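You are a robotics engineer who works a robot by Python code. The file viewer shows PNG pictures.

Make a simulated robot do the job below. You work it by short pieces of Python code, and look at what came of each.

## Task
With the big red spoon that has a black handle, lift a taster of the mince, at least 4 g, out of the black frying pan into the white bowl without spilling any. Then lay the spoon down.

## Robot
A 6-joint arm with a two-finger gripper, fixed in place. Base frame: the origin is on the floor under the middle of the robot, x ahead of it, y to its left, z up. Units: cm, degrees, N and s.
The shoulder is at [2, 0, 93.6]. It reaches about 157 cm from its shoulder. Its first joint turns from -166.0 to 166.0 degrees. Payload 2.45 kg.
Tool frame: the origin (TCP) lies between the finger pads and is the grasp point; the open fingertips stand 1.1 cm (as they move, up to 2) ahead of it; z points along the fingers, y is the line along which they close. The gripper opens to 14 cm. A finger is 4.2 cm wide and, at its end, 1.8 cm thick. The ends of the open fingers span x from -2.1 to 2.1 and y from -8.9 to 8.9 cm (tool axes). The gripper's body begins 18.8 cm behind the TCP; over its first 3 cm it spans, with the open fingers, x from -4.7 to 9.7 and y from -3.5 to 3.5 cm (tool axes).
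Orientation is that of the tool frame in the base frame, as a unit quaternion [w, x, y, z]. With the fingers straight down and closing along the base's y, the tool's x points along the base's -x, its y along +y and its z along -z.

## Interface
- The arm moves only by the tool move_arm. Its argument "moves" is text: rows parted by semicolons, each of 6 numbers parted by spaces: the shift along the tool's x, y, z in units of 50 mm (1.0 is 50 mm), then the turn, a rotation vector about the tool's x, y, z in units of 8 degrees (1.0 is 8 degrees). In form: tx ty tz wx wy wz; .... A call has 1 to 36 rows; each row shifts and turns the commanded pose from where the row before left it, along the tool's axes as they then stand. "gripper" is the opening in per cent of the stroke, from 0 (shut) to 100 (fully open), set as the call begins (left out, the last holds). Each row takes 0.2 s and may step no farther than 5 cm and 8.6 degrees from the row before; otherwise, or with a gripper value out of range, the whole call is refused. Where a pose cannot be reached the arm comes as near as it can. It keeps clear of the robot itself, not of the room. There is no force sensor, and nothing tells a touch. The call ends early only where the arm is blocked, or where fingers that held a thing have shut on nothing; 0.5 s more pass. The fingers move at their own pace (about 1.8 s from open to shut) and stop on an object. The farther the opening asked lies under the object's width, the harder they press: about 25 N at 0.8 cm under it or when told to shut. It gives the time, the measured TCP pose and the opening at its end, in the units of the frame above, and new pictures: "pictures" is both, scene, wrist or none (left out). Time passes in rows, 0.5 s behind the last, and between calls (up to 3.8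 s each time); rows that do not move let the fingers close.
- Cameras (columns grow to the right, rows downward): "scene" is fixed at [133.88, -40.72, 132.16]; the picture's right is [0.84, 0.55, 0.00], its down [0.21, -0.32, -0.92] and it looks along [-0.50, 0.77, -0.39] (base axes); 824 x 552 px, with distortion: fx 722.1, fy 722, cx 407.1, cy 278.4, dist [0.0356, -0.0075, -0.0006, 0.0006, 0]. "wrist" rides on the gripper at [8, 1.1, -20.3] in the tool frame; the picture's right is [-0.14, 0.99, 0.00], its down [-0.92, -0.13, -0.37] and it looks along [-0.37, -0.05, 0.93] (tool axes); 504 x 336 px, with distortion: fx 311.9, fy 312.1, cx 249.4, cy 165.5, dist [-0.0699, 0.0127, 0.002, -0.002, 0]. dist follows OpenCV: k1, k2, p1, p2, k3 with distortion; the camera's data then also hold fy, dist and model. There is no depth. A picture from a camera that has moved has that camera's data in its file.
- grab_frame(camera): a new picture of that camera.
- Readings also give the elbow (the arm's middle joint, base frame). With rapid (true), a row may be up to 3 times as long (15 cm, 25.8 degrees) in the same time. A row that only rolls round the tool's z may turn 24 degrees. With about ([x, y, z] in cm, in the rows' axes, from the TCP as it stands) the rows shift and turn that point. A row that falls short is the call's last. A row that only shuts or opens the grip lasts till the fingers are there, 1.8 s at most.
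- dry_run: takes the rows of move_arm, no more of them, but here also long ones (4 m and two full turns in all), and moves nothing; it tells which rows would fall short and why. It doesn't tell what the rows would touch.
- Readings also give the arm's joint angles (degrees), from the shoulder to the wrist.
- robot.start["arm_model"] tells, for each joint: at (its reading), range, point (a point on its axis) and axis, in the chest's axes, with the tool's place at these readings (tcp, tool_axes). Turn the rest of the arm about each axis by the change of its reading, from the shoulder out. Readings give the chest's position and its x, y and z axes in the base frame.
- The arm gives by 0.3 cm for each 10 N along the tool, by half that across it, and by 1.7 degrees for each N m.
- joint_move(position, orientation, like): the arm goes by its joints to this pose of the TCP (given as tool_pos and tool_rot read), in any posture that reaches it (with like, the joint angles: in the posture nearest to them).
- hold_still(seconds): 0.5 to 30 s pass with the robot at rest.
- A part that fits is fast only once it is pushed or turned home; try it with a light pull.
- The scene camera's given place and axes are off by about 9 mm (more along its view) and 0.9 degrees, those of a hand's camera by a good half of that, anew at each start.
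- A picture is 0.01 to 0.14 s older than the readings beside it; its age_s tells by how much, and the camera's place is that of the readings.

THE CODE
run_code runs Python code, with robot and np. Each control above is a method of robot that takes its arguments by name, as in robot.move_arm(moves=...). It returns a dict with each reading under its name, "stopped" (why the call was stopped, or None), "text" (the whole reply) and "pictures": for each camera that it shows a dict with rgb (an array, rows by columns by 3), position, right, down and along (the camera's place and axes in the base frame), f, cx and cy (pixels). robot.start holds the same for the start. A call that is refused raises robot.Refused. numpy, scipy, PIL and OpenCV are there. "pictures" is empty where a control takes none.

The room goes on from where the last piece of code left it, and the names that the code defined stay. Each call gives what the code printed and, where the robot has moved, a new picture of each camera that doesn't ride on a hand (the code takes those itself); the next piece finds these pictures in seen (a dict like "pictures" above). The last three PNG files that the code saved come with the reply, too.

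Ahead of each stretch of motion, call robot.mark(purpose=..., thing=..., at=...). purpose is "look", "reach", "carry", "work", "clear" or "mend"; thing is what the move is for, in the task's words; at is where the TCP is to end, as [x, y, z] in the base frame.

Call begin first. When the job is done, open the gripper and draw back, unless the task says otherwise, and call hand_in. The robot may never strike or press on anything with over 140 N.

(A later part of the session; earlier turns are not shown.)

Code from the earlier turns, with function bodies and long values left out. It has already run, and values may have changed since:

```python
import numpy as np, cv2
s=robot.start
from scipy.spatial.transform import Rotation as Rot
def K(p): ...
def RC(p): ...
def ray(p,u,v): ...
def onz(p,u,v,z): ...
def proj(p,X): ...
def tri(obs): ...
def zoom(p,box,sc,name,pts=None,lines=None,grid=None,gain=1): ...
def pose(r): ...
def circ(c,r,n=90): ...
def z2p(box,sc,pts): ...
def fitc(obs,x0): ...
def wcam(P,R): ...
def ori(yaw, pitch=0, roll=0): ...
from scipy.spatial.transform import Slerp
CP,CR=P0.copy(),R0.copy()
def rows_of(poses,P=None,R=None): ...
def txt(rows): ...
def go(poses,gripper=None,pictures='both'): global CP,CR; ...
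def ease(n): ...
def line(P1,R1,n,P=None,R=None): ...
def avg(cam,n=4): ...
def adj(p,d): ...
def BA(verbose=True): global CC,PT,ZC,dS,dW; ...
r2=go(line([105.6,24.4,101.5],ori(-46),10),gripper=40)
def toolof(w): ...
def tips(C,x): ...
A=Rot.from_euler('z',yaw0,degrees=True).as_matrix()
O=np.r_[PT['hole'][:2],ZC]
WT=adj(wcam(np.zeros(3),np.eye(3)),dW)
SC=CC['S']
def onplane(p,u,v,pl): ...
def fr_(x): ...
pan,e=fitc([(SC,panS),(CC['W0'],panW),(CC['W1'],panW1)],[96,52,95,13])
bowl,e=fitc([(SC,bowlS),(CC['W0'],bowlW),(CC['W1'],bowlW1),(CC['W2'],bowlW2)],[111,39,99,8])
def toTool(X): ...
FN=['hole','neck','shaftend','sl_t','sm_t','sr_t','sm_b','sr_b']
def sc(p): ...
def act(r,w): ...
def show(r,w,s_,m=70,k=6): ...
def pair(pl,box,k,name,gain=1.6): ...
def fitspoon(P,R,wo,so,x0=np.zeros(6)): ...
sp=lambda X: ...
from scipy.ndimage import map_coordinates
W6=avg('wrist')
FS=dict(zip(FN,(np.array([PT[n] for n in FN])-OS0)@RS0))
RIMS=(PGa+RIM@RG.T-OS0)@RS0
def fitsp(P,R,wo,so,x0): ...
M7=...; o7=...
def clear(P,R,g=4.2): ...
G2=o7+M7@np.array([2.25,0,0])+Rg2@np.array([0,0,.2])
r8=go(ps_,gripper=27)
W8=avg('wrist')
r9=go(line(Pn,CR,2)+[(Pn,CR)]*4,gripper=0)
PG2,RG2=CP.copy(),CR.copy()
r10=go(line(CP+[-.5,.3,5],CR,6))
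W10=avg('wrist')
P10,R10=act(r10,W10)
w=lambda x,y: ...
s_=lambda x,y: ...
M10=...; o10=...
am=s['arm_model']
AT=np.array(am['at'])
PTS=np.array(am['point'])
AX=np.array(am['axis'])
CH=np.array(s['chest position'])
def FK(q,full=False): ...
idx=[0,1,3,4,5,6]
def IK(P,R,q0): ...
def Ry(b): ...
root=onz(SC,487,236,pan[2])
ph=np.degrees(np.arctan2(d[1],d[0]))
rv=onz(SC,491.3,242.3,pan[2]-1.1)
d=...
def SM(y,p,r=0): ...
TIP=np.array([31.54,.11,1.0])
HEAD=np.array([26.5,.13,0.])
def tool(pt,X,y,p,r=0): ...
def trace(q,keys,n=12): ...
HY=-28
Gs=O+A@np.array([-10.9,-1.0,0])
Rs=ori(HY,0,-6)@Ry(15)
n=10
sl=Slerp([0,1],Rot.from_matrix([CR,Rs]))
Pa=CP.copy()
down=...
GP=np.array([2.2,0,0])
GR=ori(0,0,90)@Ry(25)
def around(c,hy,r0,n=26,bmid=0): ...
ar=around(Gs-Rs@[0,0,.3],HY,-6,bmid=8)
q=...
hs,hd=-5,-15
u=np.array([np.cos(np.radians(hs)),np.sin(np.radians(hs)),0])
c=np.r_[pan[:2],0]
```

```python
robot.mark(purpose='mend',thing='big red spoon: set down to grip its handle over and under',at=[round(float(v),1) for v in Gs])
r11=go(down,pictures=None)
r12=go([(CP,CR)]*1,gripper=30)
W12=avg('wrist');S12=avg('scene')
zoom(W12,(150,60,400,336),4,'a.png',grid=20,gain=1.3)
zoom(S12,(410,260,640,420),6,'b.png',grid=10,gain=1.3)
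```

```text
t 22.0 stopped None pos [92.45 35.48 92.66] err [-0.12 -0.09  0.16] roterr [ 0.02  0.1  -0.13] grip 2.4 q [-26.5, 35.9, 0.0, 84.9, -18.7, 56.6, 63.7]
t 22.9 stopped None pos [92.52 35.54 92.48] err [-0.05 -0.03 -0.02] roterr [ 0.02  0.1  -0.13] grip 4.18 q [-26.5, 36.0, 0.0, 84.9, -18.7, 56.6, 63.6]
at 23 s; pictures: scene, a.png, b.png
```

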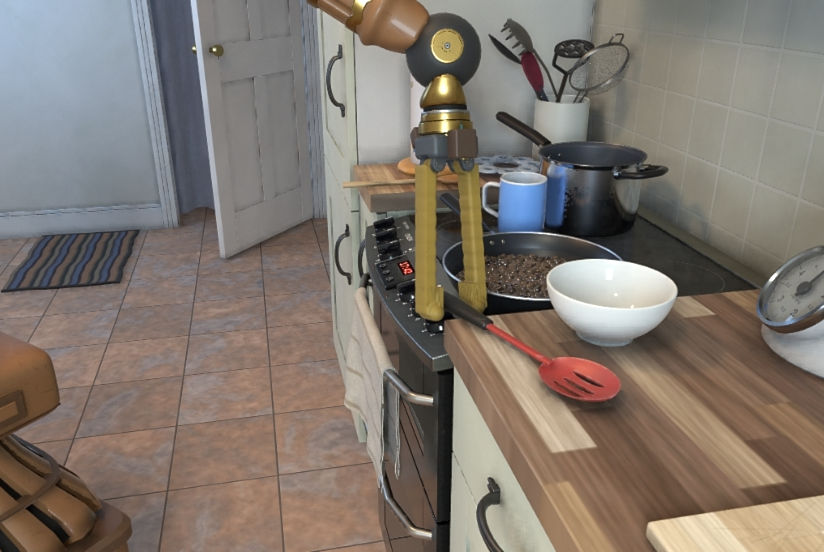

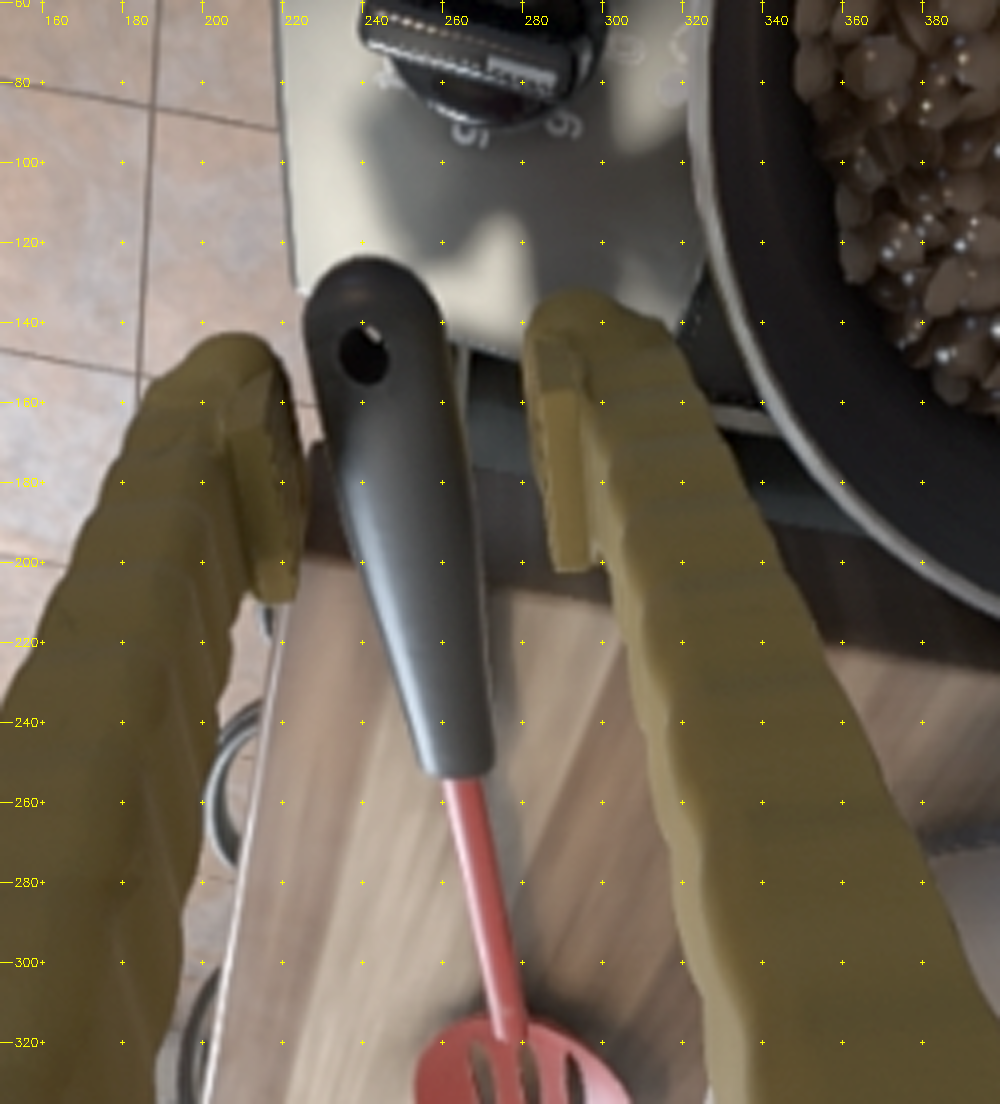

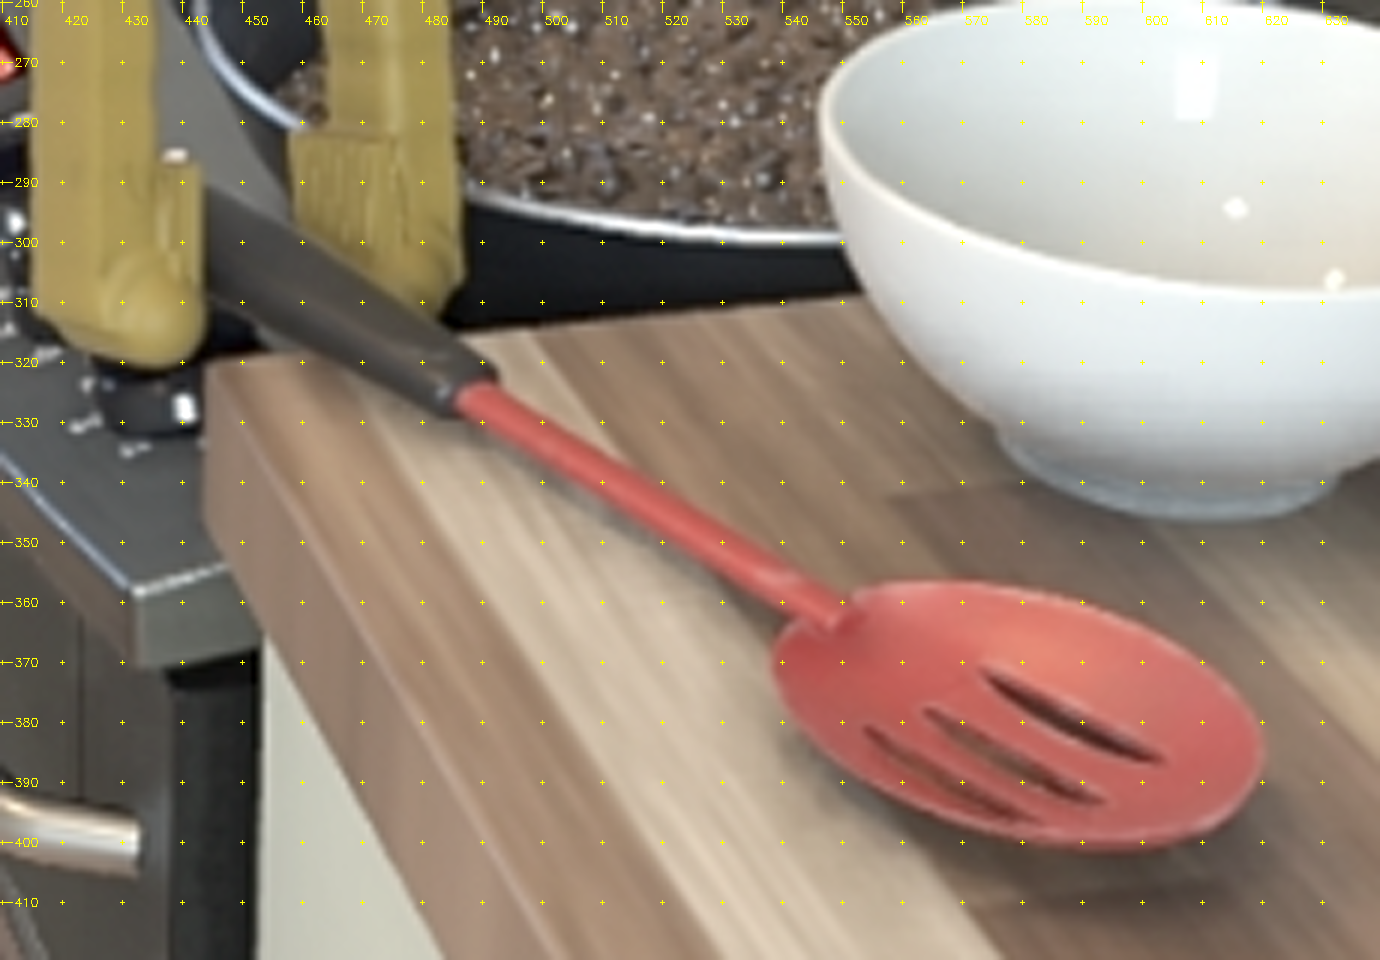

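```python
W12=avg('wrist');S12b=avg('scene'); print('moved since',np.abs(S12b['rgb'].astype(int)-S12['rgb']).max())
P12,R12=act(r12,W12)
o12,M12,x12=fitsp(P12,R12,{'hole':(240.3,148.7),'neck':(264.7,254),'shaftend':(277,319),'sl_t':(268,319.3),'sr_t':(291.7,322.5)},
 {'neck':(489,323.3),'shaftend':(549.5,363.3),'sl_t':(553.3,380.7),'sm_t':(563,377.3),'sr_t':(573.7,371.3),'sm_b':(594,393.3),'sr_b':(603.7,386.5)},[91,37,92.8,-28,0,0])
c12=o12+M12@GP; print(c12,sp(c12),M12.T@(P12-o12))
def around(c0,c1,hy,r1,n=32,bmid=4):
    out=[]
    for i in range(1,n+1):
        t=i/n; a=np.clip((t-.03)/.83,0,1)
        u=.45*(1-np.cos(np.pi*a))/2+.55*np.interp(a,[0,.08,.16,.84,.92,1],[0,.025,.095,.905,.975,1])
        d=4.0*(1-np.cos(np.pi*np.clip(t/.22,0,1)))/2*(1+np.cos(np.pi*np.clip((t-.75)/.25,0,1)))/2
        b=15+10*u+(bmid-20)*np.sin(np.pi*u)
        R=ori(HY+(hy-HY)*u,0,-6+(96+r1)*u)@Ry(b); out.append((c0+(c1-c0)*u+R@np.array([0,0,.3-d]),R))
    return out
ar=around(Gs-Rs@[0,0,.3],c12+[0,0,.1],x12[3],0)
q=np.array(r12['joint angles'])
for p,R in ar:
    q,_=IK(p,R,q); print(q.round(0),clear(p,R))
print(robot.dry_run(moves=txt(rows_of(ar)))['text'])
```

```text
moved since 3
spoon [ 90.09  36.44  92.77 -26.65  -0.21   8.17] res [ 0.39 -0.43 -0.86  0.25  0.16 -0.16  0.02  0.47  0.09 -0.02 -0.55 -0.69
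  1.56  0.06  0.37  0.65  0.12 -0.03 -1.21 -0.22  0.14  0.3  -0.24 -0.02]
[92.05 35.45 92.78] [-11.17  -1.45   0.76] [ 2.55  0.22 -0.29]
[-27.  36.   0.  85. -19.  57.  64.] [0.61 0.76]
[-26.  35.   0.  85. -18.  56.  63.] [0.89 0.89]
[-26.  35.   0.  85. -17.  56.  63.] [1.42 0.81]
[-26.  34.   0.  86. -14.  55.  61.] [2.05 1.24]
[-25.  33.   0.  87. -11.  53.  59.] [2.62 1.87]
[-23.  32.   0.  88.  -7.  50.  56.] [2.94 2.49]
[-22.  30.   0.  90.  -2.  47.  52.] [2.92 2.96]
[-21.  30.   0.  92.   4.  44.  47.] [2.71 3.29]
[-19.  29.   0.  94.  10.  41.  41.] [2.49 3.63]
[-17.  28.   0.  96.  18.  38.  33.] [2.28 3.97]
[-16.  28.   0.  99.  28.  35.  24.] [2.08 4.31]
[-14.  27.   0. 101.  38.  33.  14.] [1.91 4.64]
[-13.  27.   0. 104.  50.  32.   2.] [1.77 4.96]
[-12.  27.   0. 107.  63.  31. -11.] [1.67 5.25]
[-10.  27.   0. 109.  77.  32. -24.] [1.62 5.53]
[-10.  27.   0. 112.  89.  34. -37.] [1.62 5.78]
[ -9.  27.   0. 115. 101.  37. -48.] [1.66 6.01]
[ -8.  28.   0. 118. 111.  41. -58.] [1.72 6.2 ]
[ -8.  29.   0. 120. 120.  46. -65.] [1.78 6.37]
[ -8.  30.   0. 122. 127.  51. -72.] [1.85 6.51]
[ -9.  31.   0. 124. 133.  56. -76.] [1.93 6.63]
[ -9.  33.   0. 126. 139.  62. -80.] [2.01 6.73]
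[-10.  34.   0. 127. 143.  67. -82.] [2.1  6.81]
[-10.  36.   0. 128. 147.  71. -83.] [2.17 6.86]
[-11.  37.   0. 129. 150.  75. -84.] [2.17 6.79]
[-12.  38.   0. 129. 152.  77. -84.] [2.04 6.39]
[-12.  38.   0. 128. 153.  78. -84.] [1.92 5.85]
[-13.  39.   0. 128. 154.  78. -84.] [1.85 5.27]
[-13.  39.   0. 127. 154.  77. -84.] [1.77 4.73]
[-13.  39.   0. 126. 154.  77. -84.] [1.7  4.29]
[-14.  39.   0. 126. 154.  76. -84.] [1.65 4.01]
[-14.  39.   0. 126. 154.  76. -84.] [1.64 3.92]
every row is in reach
at 23 s; pictures: scene
```

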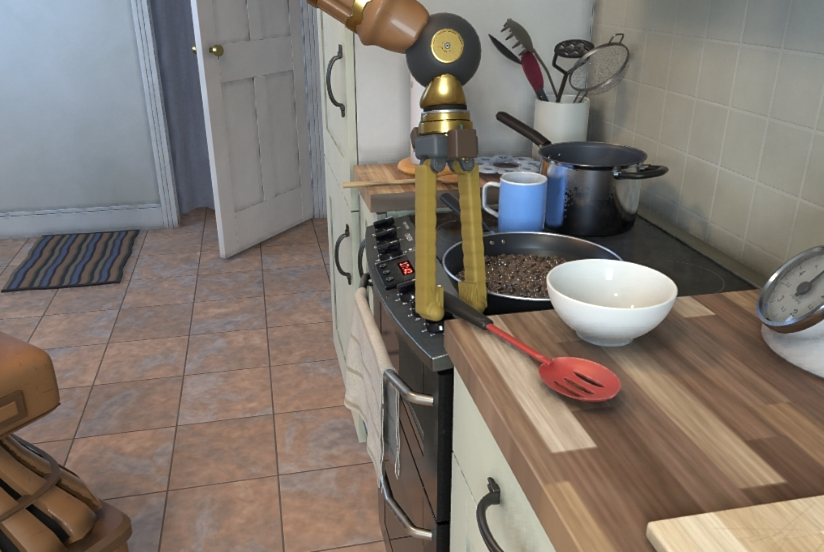

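```python
GP=np.array([2.4,0,0]); c12=o12+M12@GP
ar=around(Gs-Rs@[0,0,.3],c12+[0,0,.05],x12[3],0)
robot.mark(purpose='mend',thing='big red spoon: grip its black handle over and under',at=[round(float(v),1) for v in ar[-1][0]])
r13=go(ar)
W13=avg('wrist');S13=avg('scene')
zoom(W13,(0,0,504,336),3,'a.png',grid=20,gain=1.3)
zoom(S13,(380,255,520,365),9,'b.png',grid=10,gain=1.5)
```

```text
t 29.7 stopped None pos [92.4  35.42 92.77] err [-0.07 -0.13 -0.06] roterr [-0.14  0.01 -0.11] grip 4.18 q [-13.4, 39.4, 0.0, 125.4, 154.1, 76.4, -83.6]
at 30 s; pictures: scene, a.png, b.png
```

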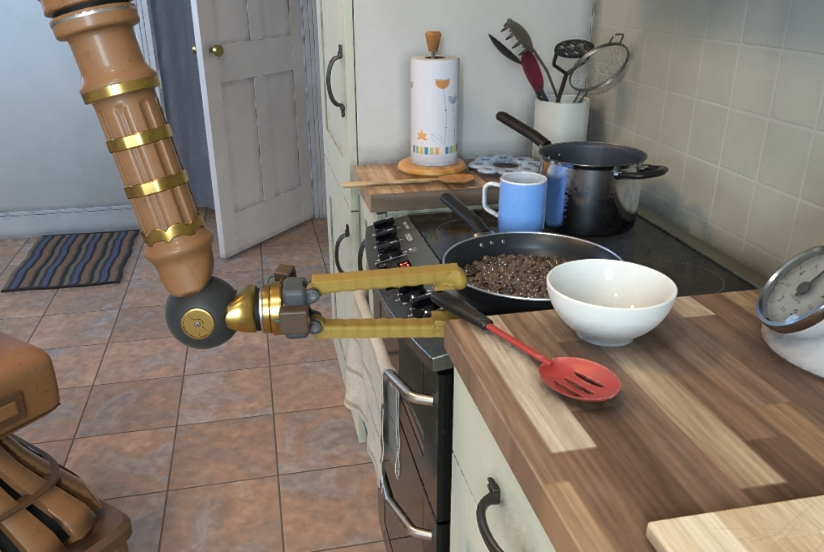

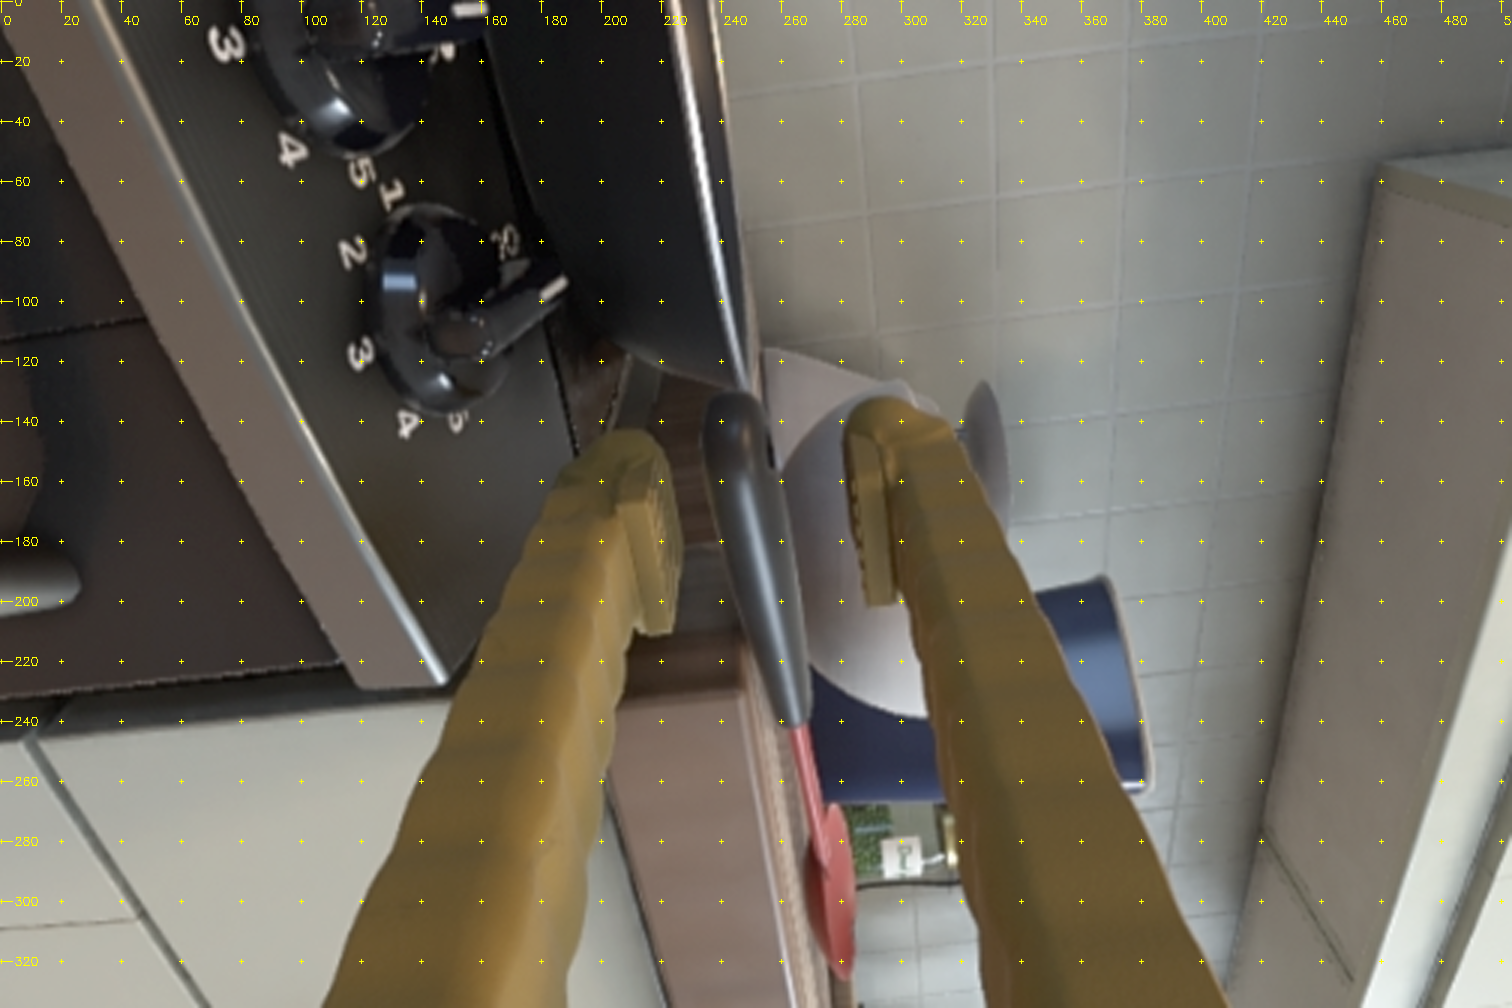

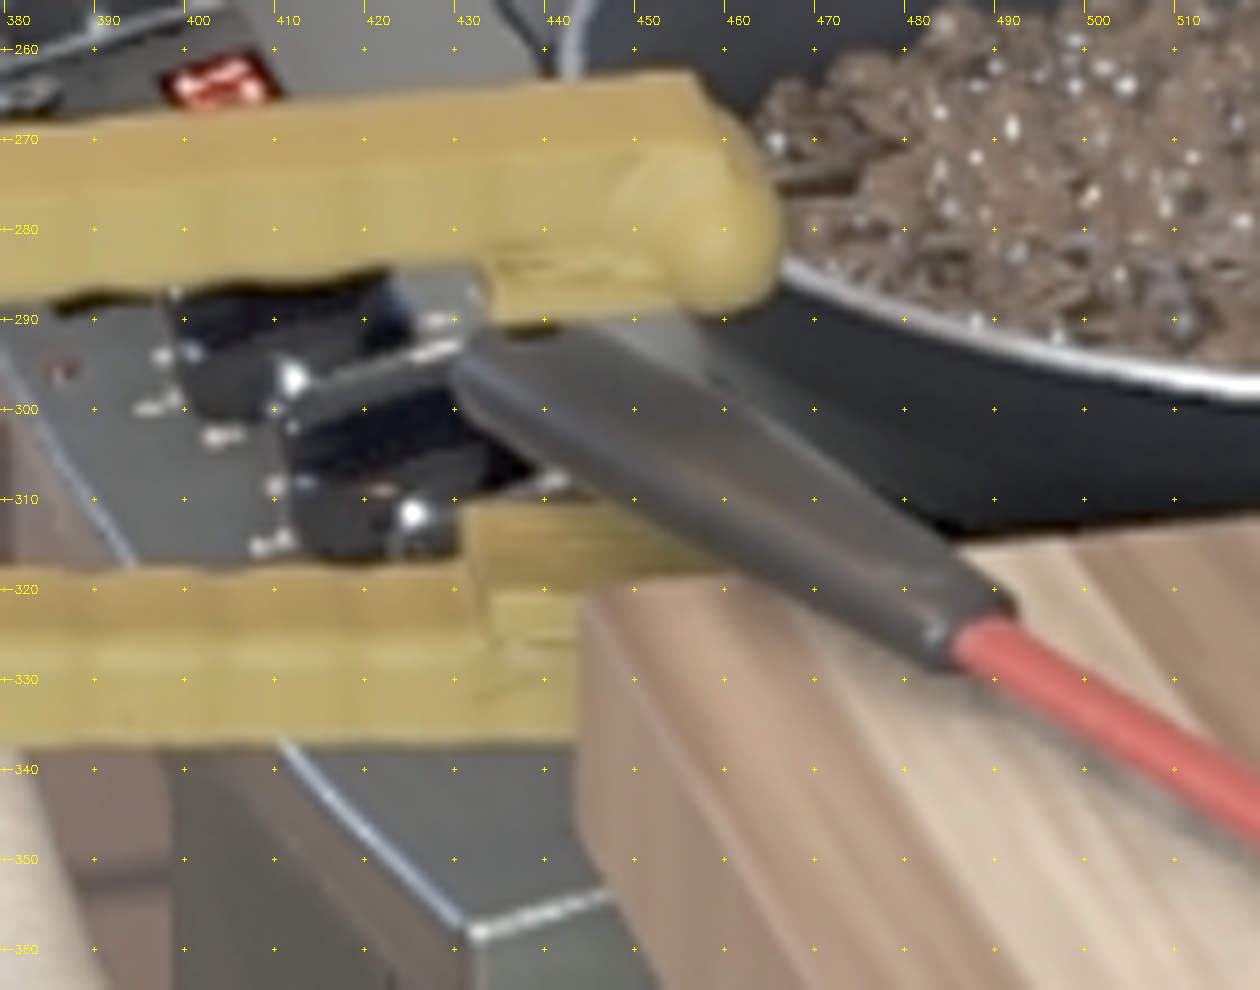

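```python
Pn=CP+np.array([0,0,-.1])
r14=go([(Pn,CR)]*2,gripper=0)
W14=avg('wrist');S14=avg('scene')
PG3,RG3=CP.copy(),CR.copy()
assert r14['grip_width']<1.9
robot.mark(purpose='carry',thing='big red spoon to the frying pan',at=[68,57,111])
r15=go(line(CP+[-1.0,-.3,5],CR,6))
W15=avg('wrist');S15=avg('scene')
pair([W14,W15],(190,110,320,336),5,'a.png',1.3)
zoom(S15,(400,215,640,385),6,'b.png',grid=10,gain=1.3)
```

```text
t 31.1 stopped None pos [92.49 35.46 92.59] err [ 0.02 -0.09 -0.14] roterr [-0.14  0.01 -0.11] grip 1.38 q [-13.5, 39.5, 0.0, 125.4, 154.3, 76.5, -83.7]
t 32.6 stopped None pos [91.57 35.06 97.62] err [ 0.1  -0.19 -0.11] roterr [ 0.07  0.01 -0.04] grip 1.38 q [-13.2, 34.9, 0.0, 126.3, 153.6, 73.1, -81.8]
at 33 s; pictures: scene, a.png, b.png
```

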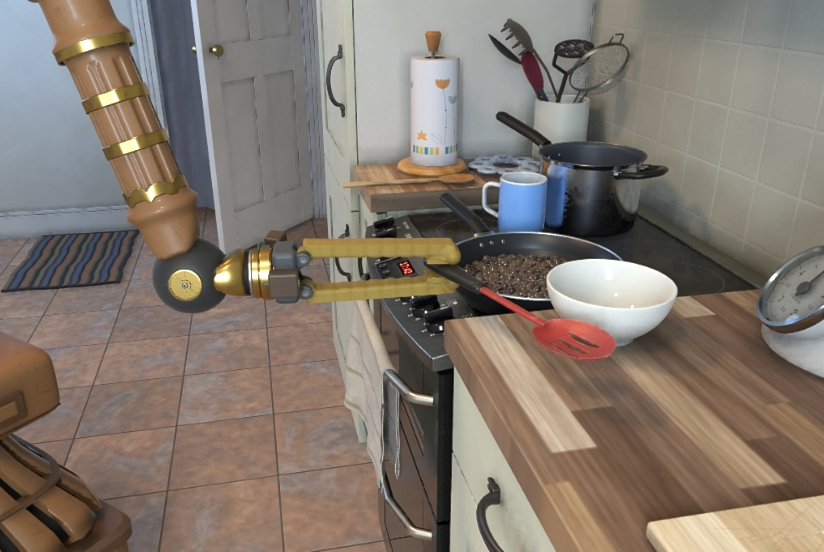

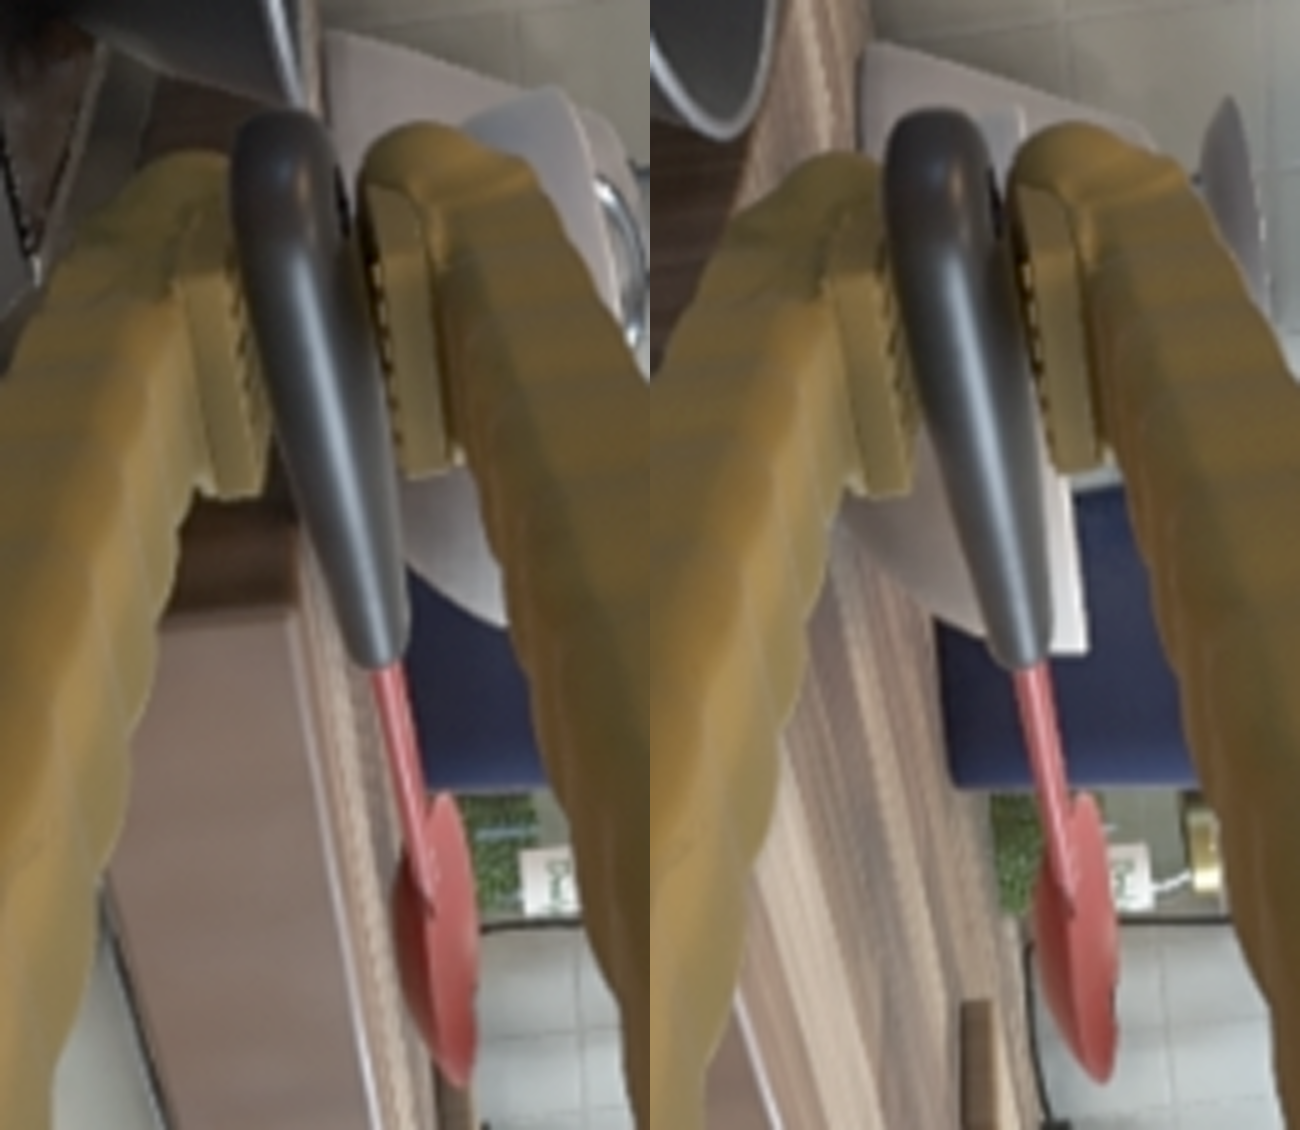

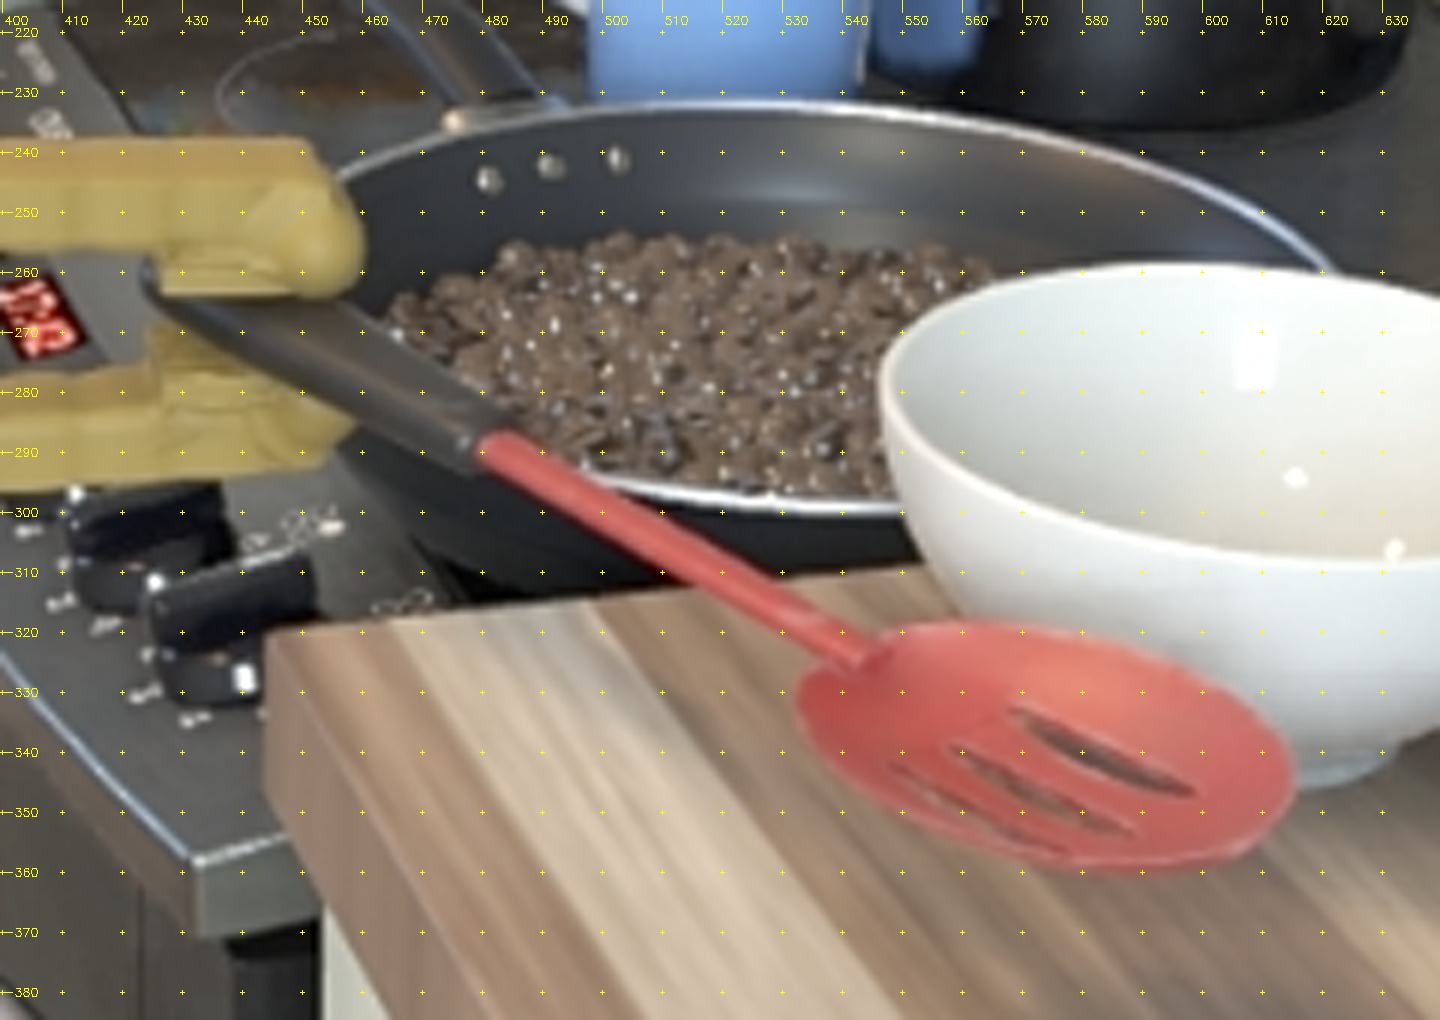

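```python
FS['neckmid']=np.array([11.04,0.04,0.15]); FS['tip']=RIMS[0].copy()
P15,R15=act(r15,W15)
s_=lambda x,y:z2p((400,215),6,[(x,y)])[0]
o15,M15,x15=fitsp(P15,R15,{'hole':w(996,203),'neckmid':w(1028,662),'shaftend':w(1068,895),'tip':w(1112,1012)},
 {'neck':s_(498,432),'shaftend':s_(868,661),'sl_t':s_(886,762),'sm_t':s_(948,743),'sr_t':s_(1010,707),'sm_b':s_(1137,836),'sr_b':s_(1198,795)},[89,36,97.8,-27,0,8])
oT=R15.T@(o15-P15); MT=R15.T@M15
GP=-MT.T@oT; GR=MT.T; print('TCP in spoon',GP,'\n',GR)
def show(r,w,s_,m=60,k=7,mark=True):
    P,R=act(r,w); rim=oT+RIMS@MT.T; F=oT+np.array([FS[n] for n in FN])@MT.T
    zoom(w,(0,0,504,336),3,'a.png',pts=list(proj(WT,rim[::4]))+list(proj(WT,F[:3])) if mark else None,gain=1.3)
    u=proj(SC,P+rim@R.T); c=u.mean(0).astype(int)
    zoom(s_,(max(c[0]-m-50,0),max(c[1]-m,0),min(c[0]+m+20,824),min(c[1]+m,552)),k,'b.png',pts=list(proj(SC,P+F[:3]@R.T))+list(u[::4]) if mark else None,gain=1.3)
    o=P+R@oT; M=R@MT; print('tip',o+M@FS['tip'],'head',o+M@HEAD,'ypr',Rot.from_matrix(M).as_euler('ZYX',degrees=True))
show(r15,W15,S15)
# hob height, mince height
c8=adj(W8,dW); c10=adj(W10,dW); c6=adj(W6,dW)
print('hob corner',tri([(c6,298.5,73),(c10,309,100.3),(CC['W1'],404.5,114.5),(CC['W0'],454.5,228.5)]))
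print('panel corner chk',tri([(c6,206,83),(c10,225,95.5),(c8,219,123),(SC,432.5,358)]),PT['panel'])
print('mince pts',tri([(c8,391,77),(c10,382,54),(c6,384,-2)])[0])
zoom(c10,(260,0,504,150),6,'c.png',lines=[proj(c10,circ(pan[:3],pan[3])),proj(c10,circ([pan[0],pan[1],89.5],11.3))],gain=1.8)
```

```text
spoon [ 89.3   35.7   97.64 -26.51   0.1    6.1 ] res [ 0.46  1.51 -0.21 -3.39  1.22 -0.9   1.97  0.26 -0.87  0.54  0.98  0.44
  0.31  0.89 -0.33  0.66 -0.97  0.9  -0.11 -0.02 -0.63  0.17]
TCP in spoon [2.21 0.42 0.06] 
 [[-0.91 -0.    0.42]
 [ 0.42  0.11  0.9 ]
 [-0.05  0.99 -0.1 ]]
tip [117.53  21.61  98.68] head [113.07  23.98  97.6 ] ypr [-26.51   0.1    6.1 ]
hob corner (array([97.19, 38.49, 87.64]), [array([ 0.1, -1.1]), array([0.3, 0.3]), array([-0.2, -0.5]), array([-0.4,  0.5])])
panel corner chk (array([91.63, 32.25, 85.49]), [array([-0.7, -0.3]), array([ 0., -0.]), array([0.4, 0.3]), array([0.2, 0.1])]) [91.65 32.19 85.56]
mince pts [97.44 46.08 88.72]
at 33 s; pictures: a.png, b.png, c.png
```

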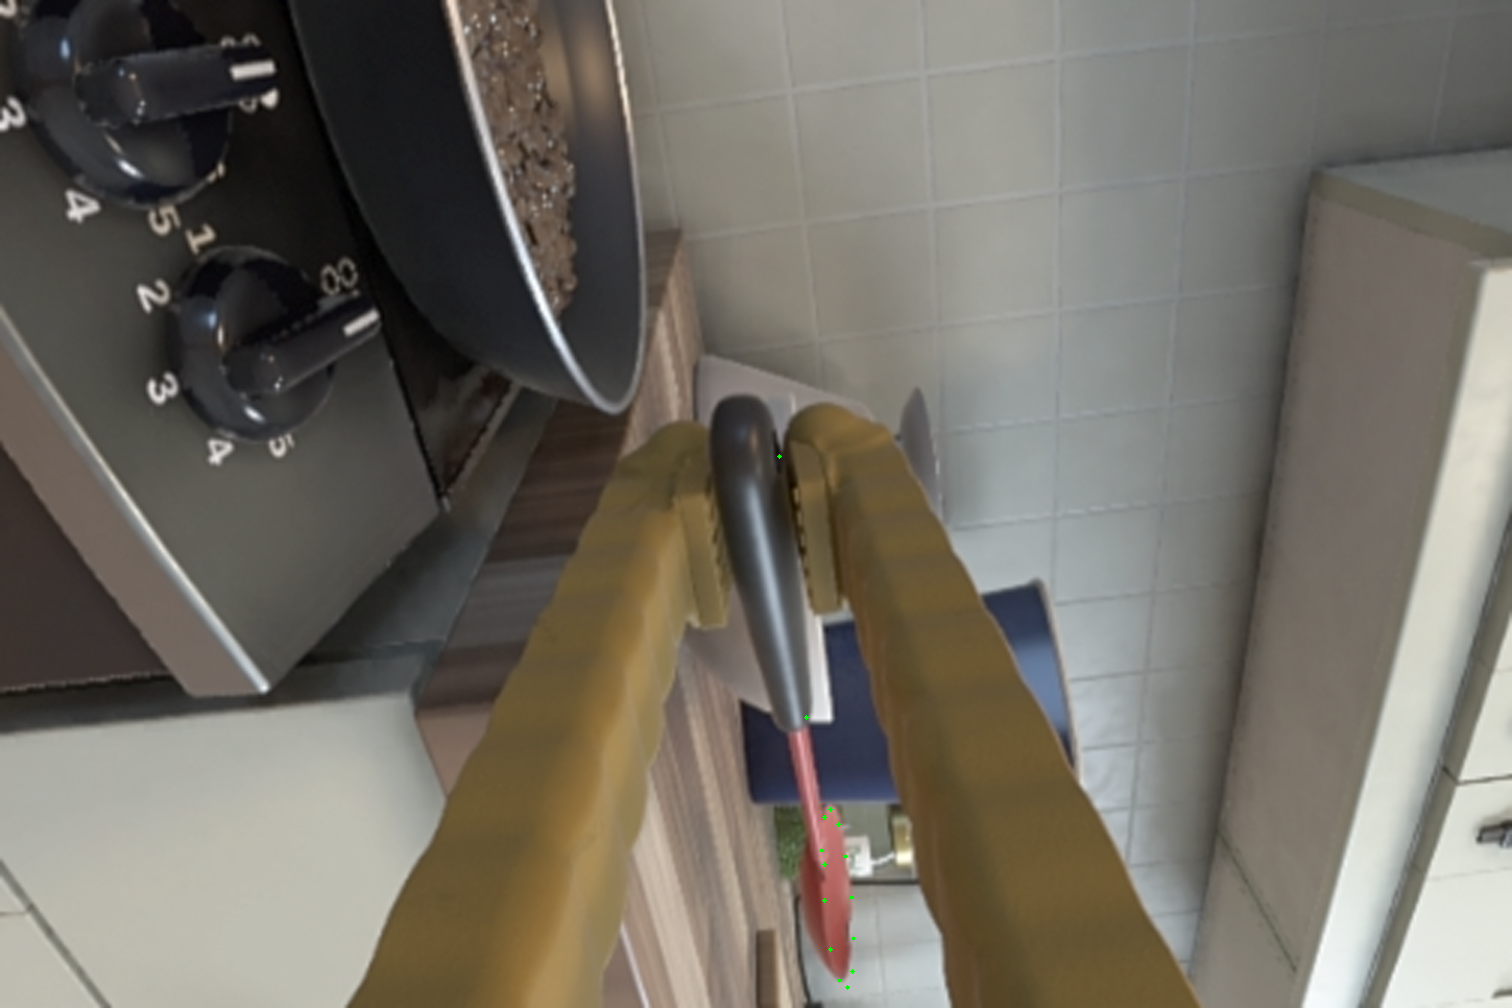

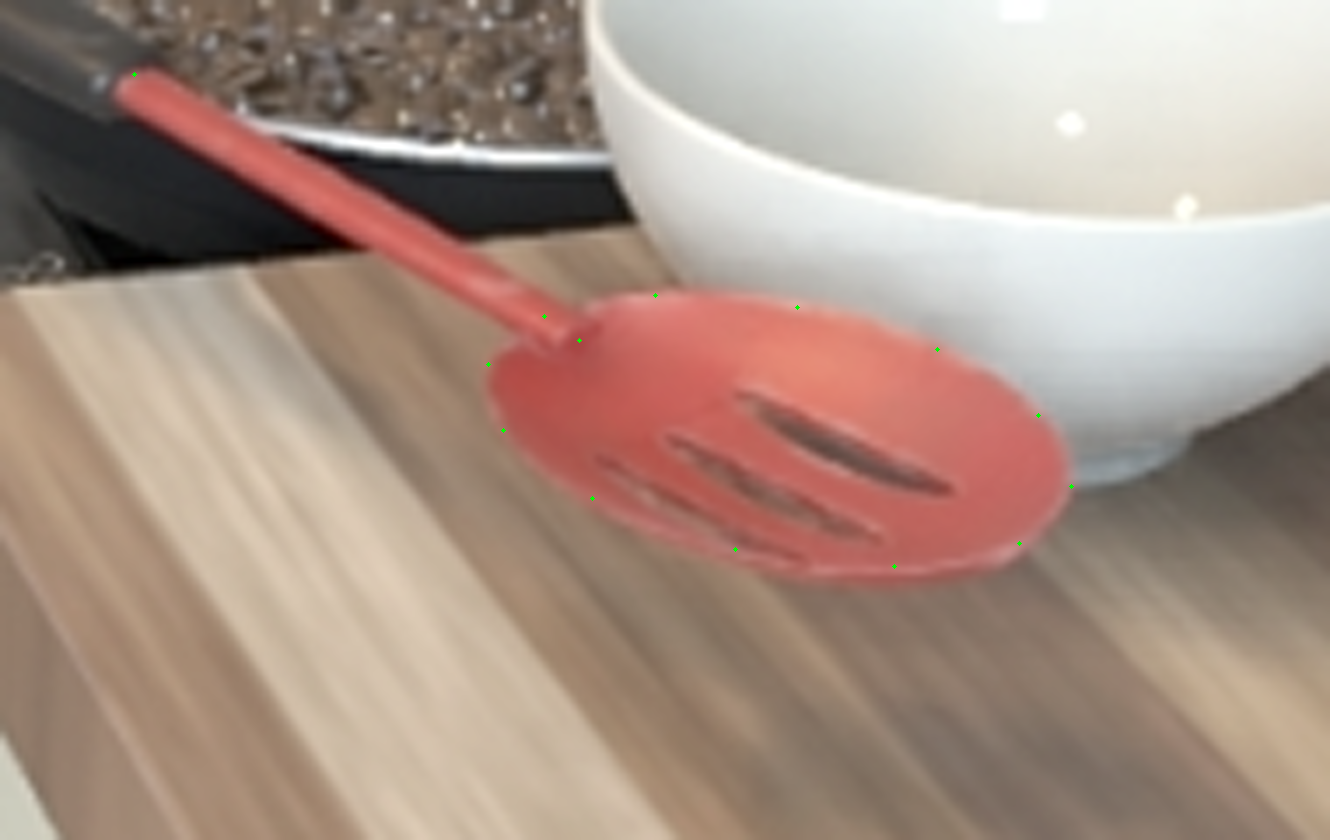

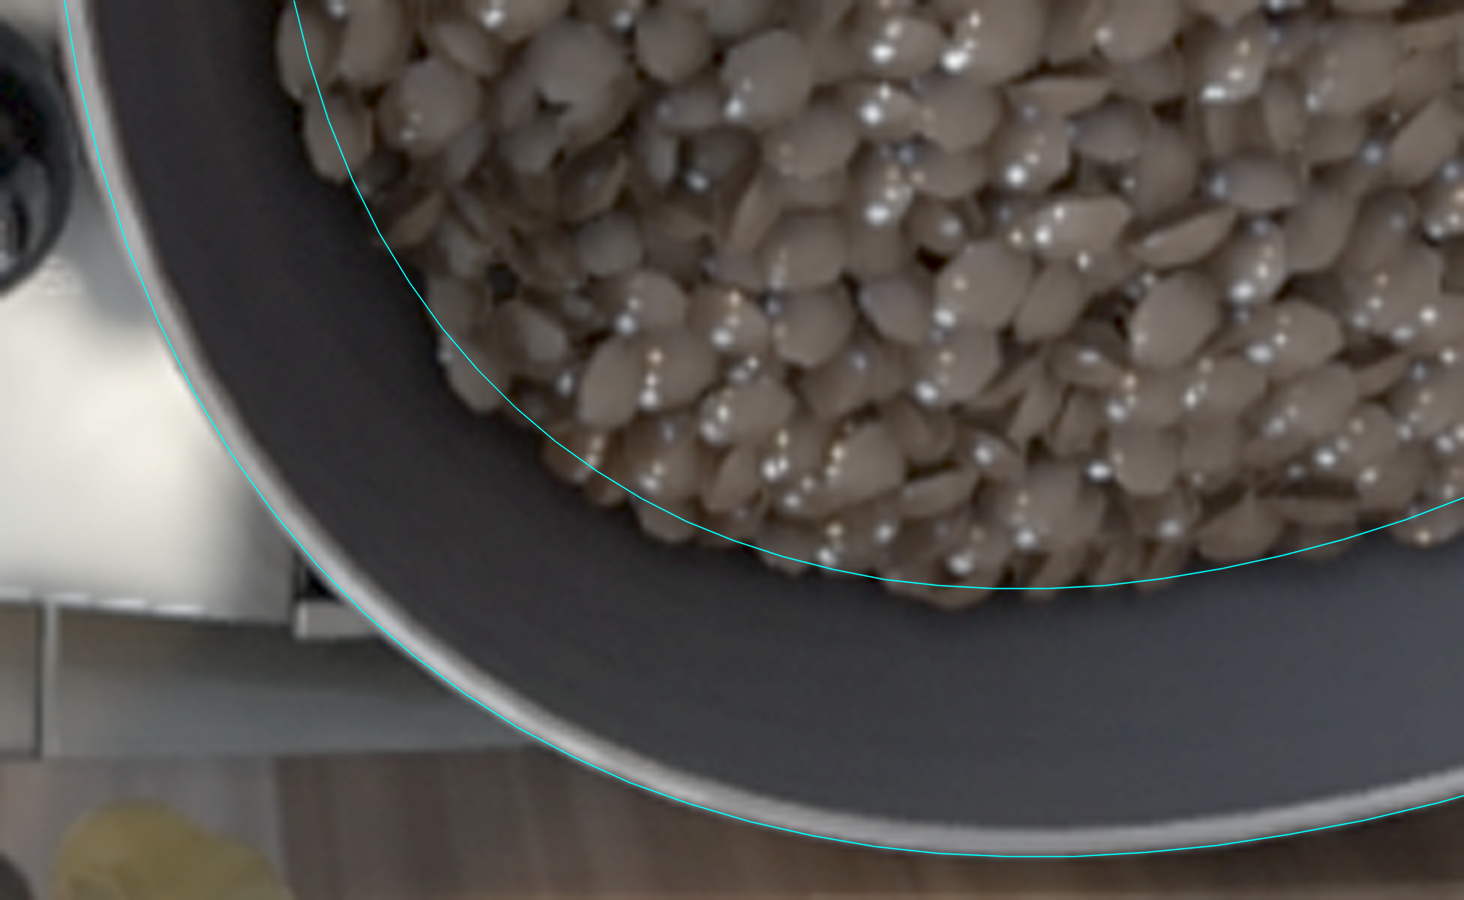

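```python
def wc(r,w):
    P,R=act(r,w); q=dict(w); q['position']=P+R@WT['position']; q['right'],q['down'],q['along']=RC(WT)@R.T; return q
c8,c10,c12c,c13,c15=wc(r8,W8),wc(r10,W10),wc(r12,W12),wc(r13,W13),wc(r15,W15)
def ortho(c,cx,cy,z,h=2.0,n=50):
    g=np.linspace(-h,h,n); X,Y=np.meshgrid(cx+g,cy+g); uv=proj(c,np.c_[X.ravel(),Y.ravel(),np.full(n*n,z)])
    H,Wd=c['rgb'].shape[:2]
    if uv.min()<0 or uv[:,0].max()>Wd-1 or uv[:,1].max()>H-1: return None
    im=c['rgb'][...,0].astype(float); v=map_coordinates(im,[uv[:,1],uv[:,0]],order=1); v=np.minimum(v,np.percentile(v,88)); return (v-v.mean())/v.std()
for dx,dy in [(0,-8),(3,-6),(0,-5),(5,-4),(2,-2),(-3,-7)]:
    for a,b,nm in [(c8,c12c,'8-12'),(c10,c12c,'10-12'),(c10,CC['W1'],'10-1'),(c12c,CC['W1'],'12-1')]:
        best=[]
        for z in np.arange(87.5,91,.1):
            A_,B_=ortho(a,pan[0]+dx,pan[1]+dy,z),ortho(b,pan[0]+dx,pan[1]+dy,z)
            if A_ is not None and B_ is not None: best.append((round((A_*B_).mean(),2),round(z,1)))
        if best: print(dx,dy,nm,max(best))
zoom(c13,(130,0,270,160),7,'a.png',lines=[proj(c13,circ(pan[:3],pan[3])),proj(c13,circ([pan[0],pan[1],87.5],10))],gain=2.5,grid=10)
zoom(c15,(80,0,230,180),7,'b.png',lines=[proj(c15,circ(pan[:3],pan[3])),proj(c15,circ([pan[0],pan[1],87.5],10)),proj(c15,circ([pan[0],pan[1],89.3],11.4))],gain=2.5,grid=10)
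```

```text
0 -8 8-12 (np.float64(0.81), np.float64(89.4))
0 -8 10-12 (np.float64(0.31), np.float64(90.4))
0 -8 10-1 (np.float64(0.23), np.float64(90.4))
0 -8 12-1 (np.float64(0.63), np.float64(89.4))
3 -6 8-12 (np.float64(0.83), np.float64(89.7))
3 -6 10-12 (np.float64(0.88), np.float64(89.4))
3 -6 10-1 (np.float64(0.55), np.float64(89.8))
3 -6 12-1 (np.float64(0.55), np.float64(89.8))
0 -5 12-1 (np.float64(0.61), np.float64(89.5))
5 -4 10-1 (np.float64(0.3), np.float64(89.3))
-3 -7 12-1 (np.float64(0.62), np.float64(89.6))
at 33 s; pictures: a.png, b.png
```

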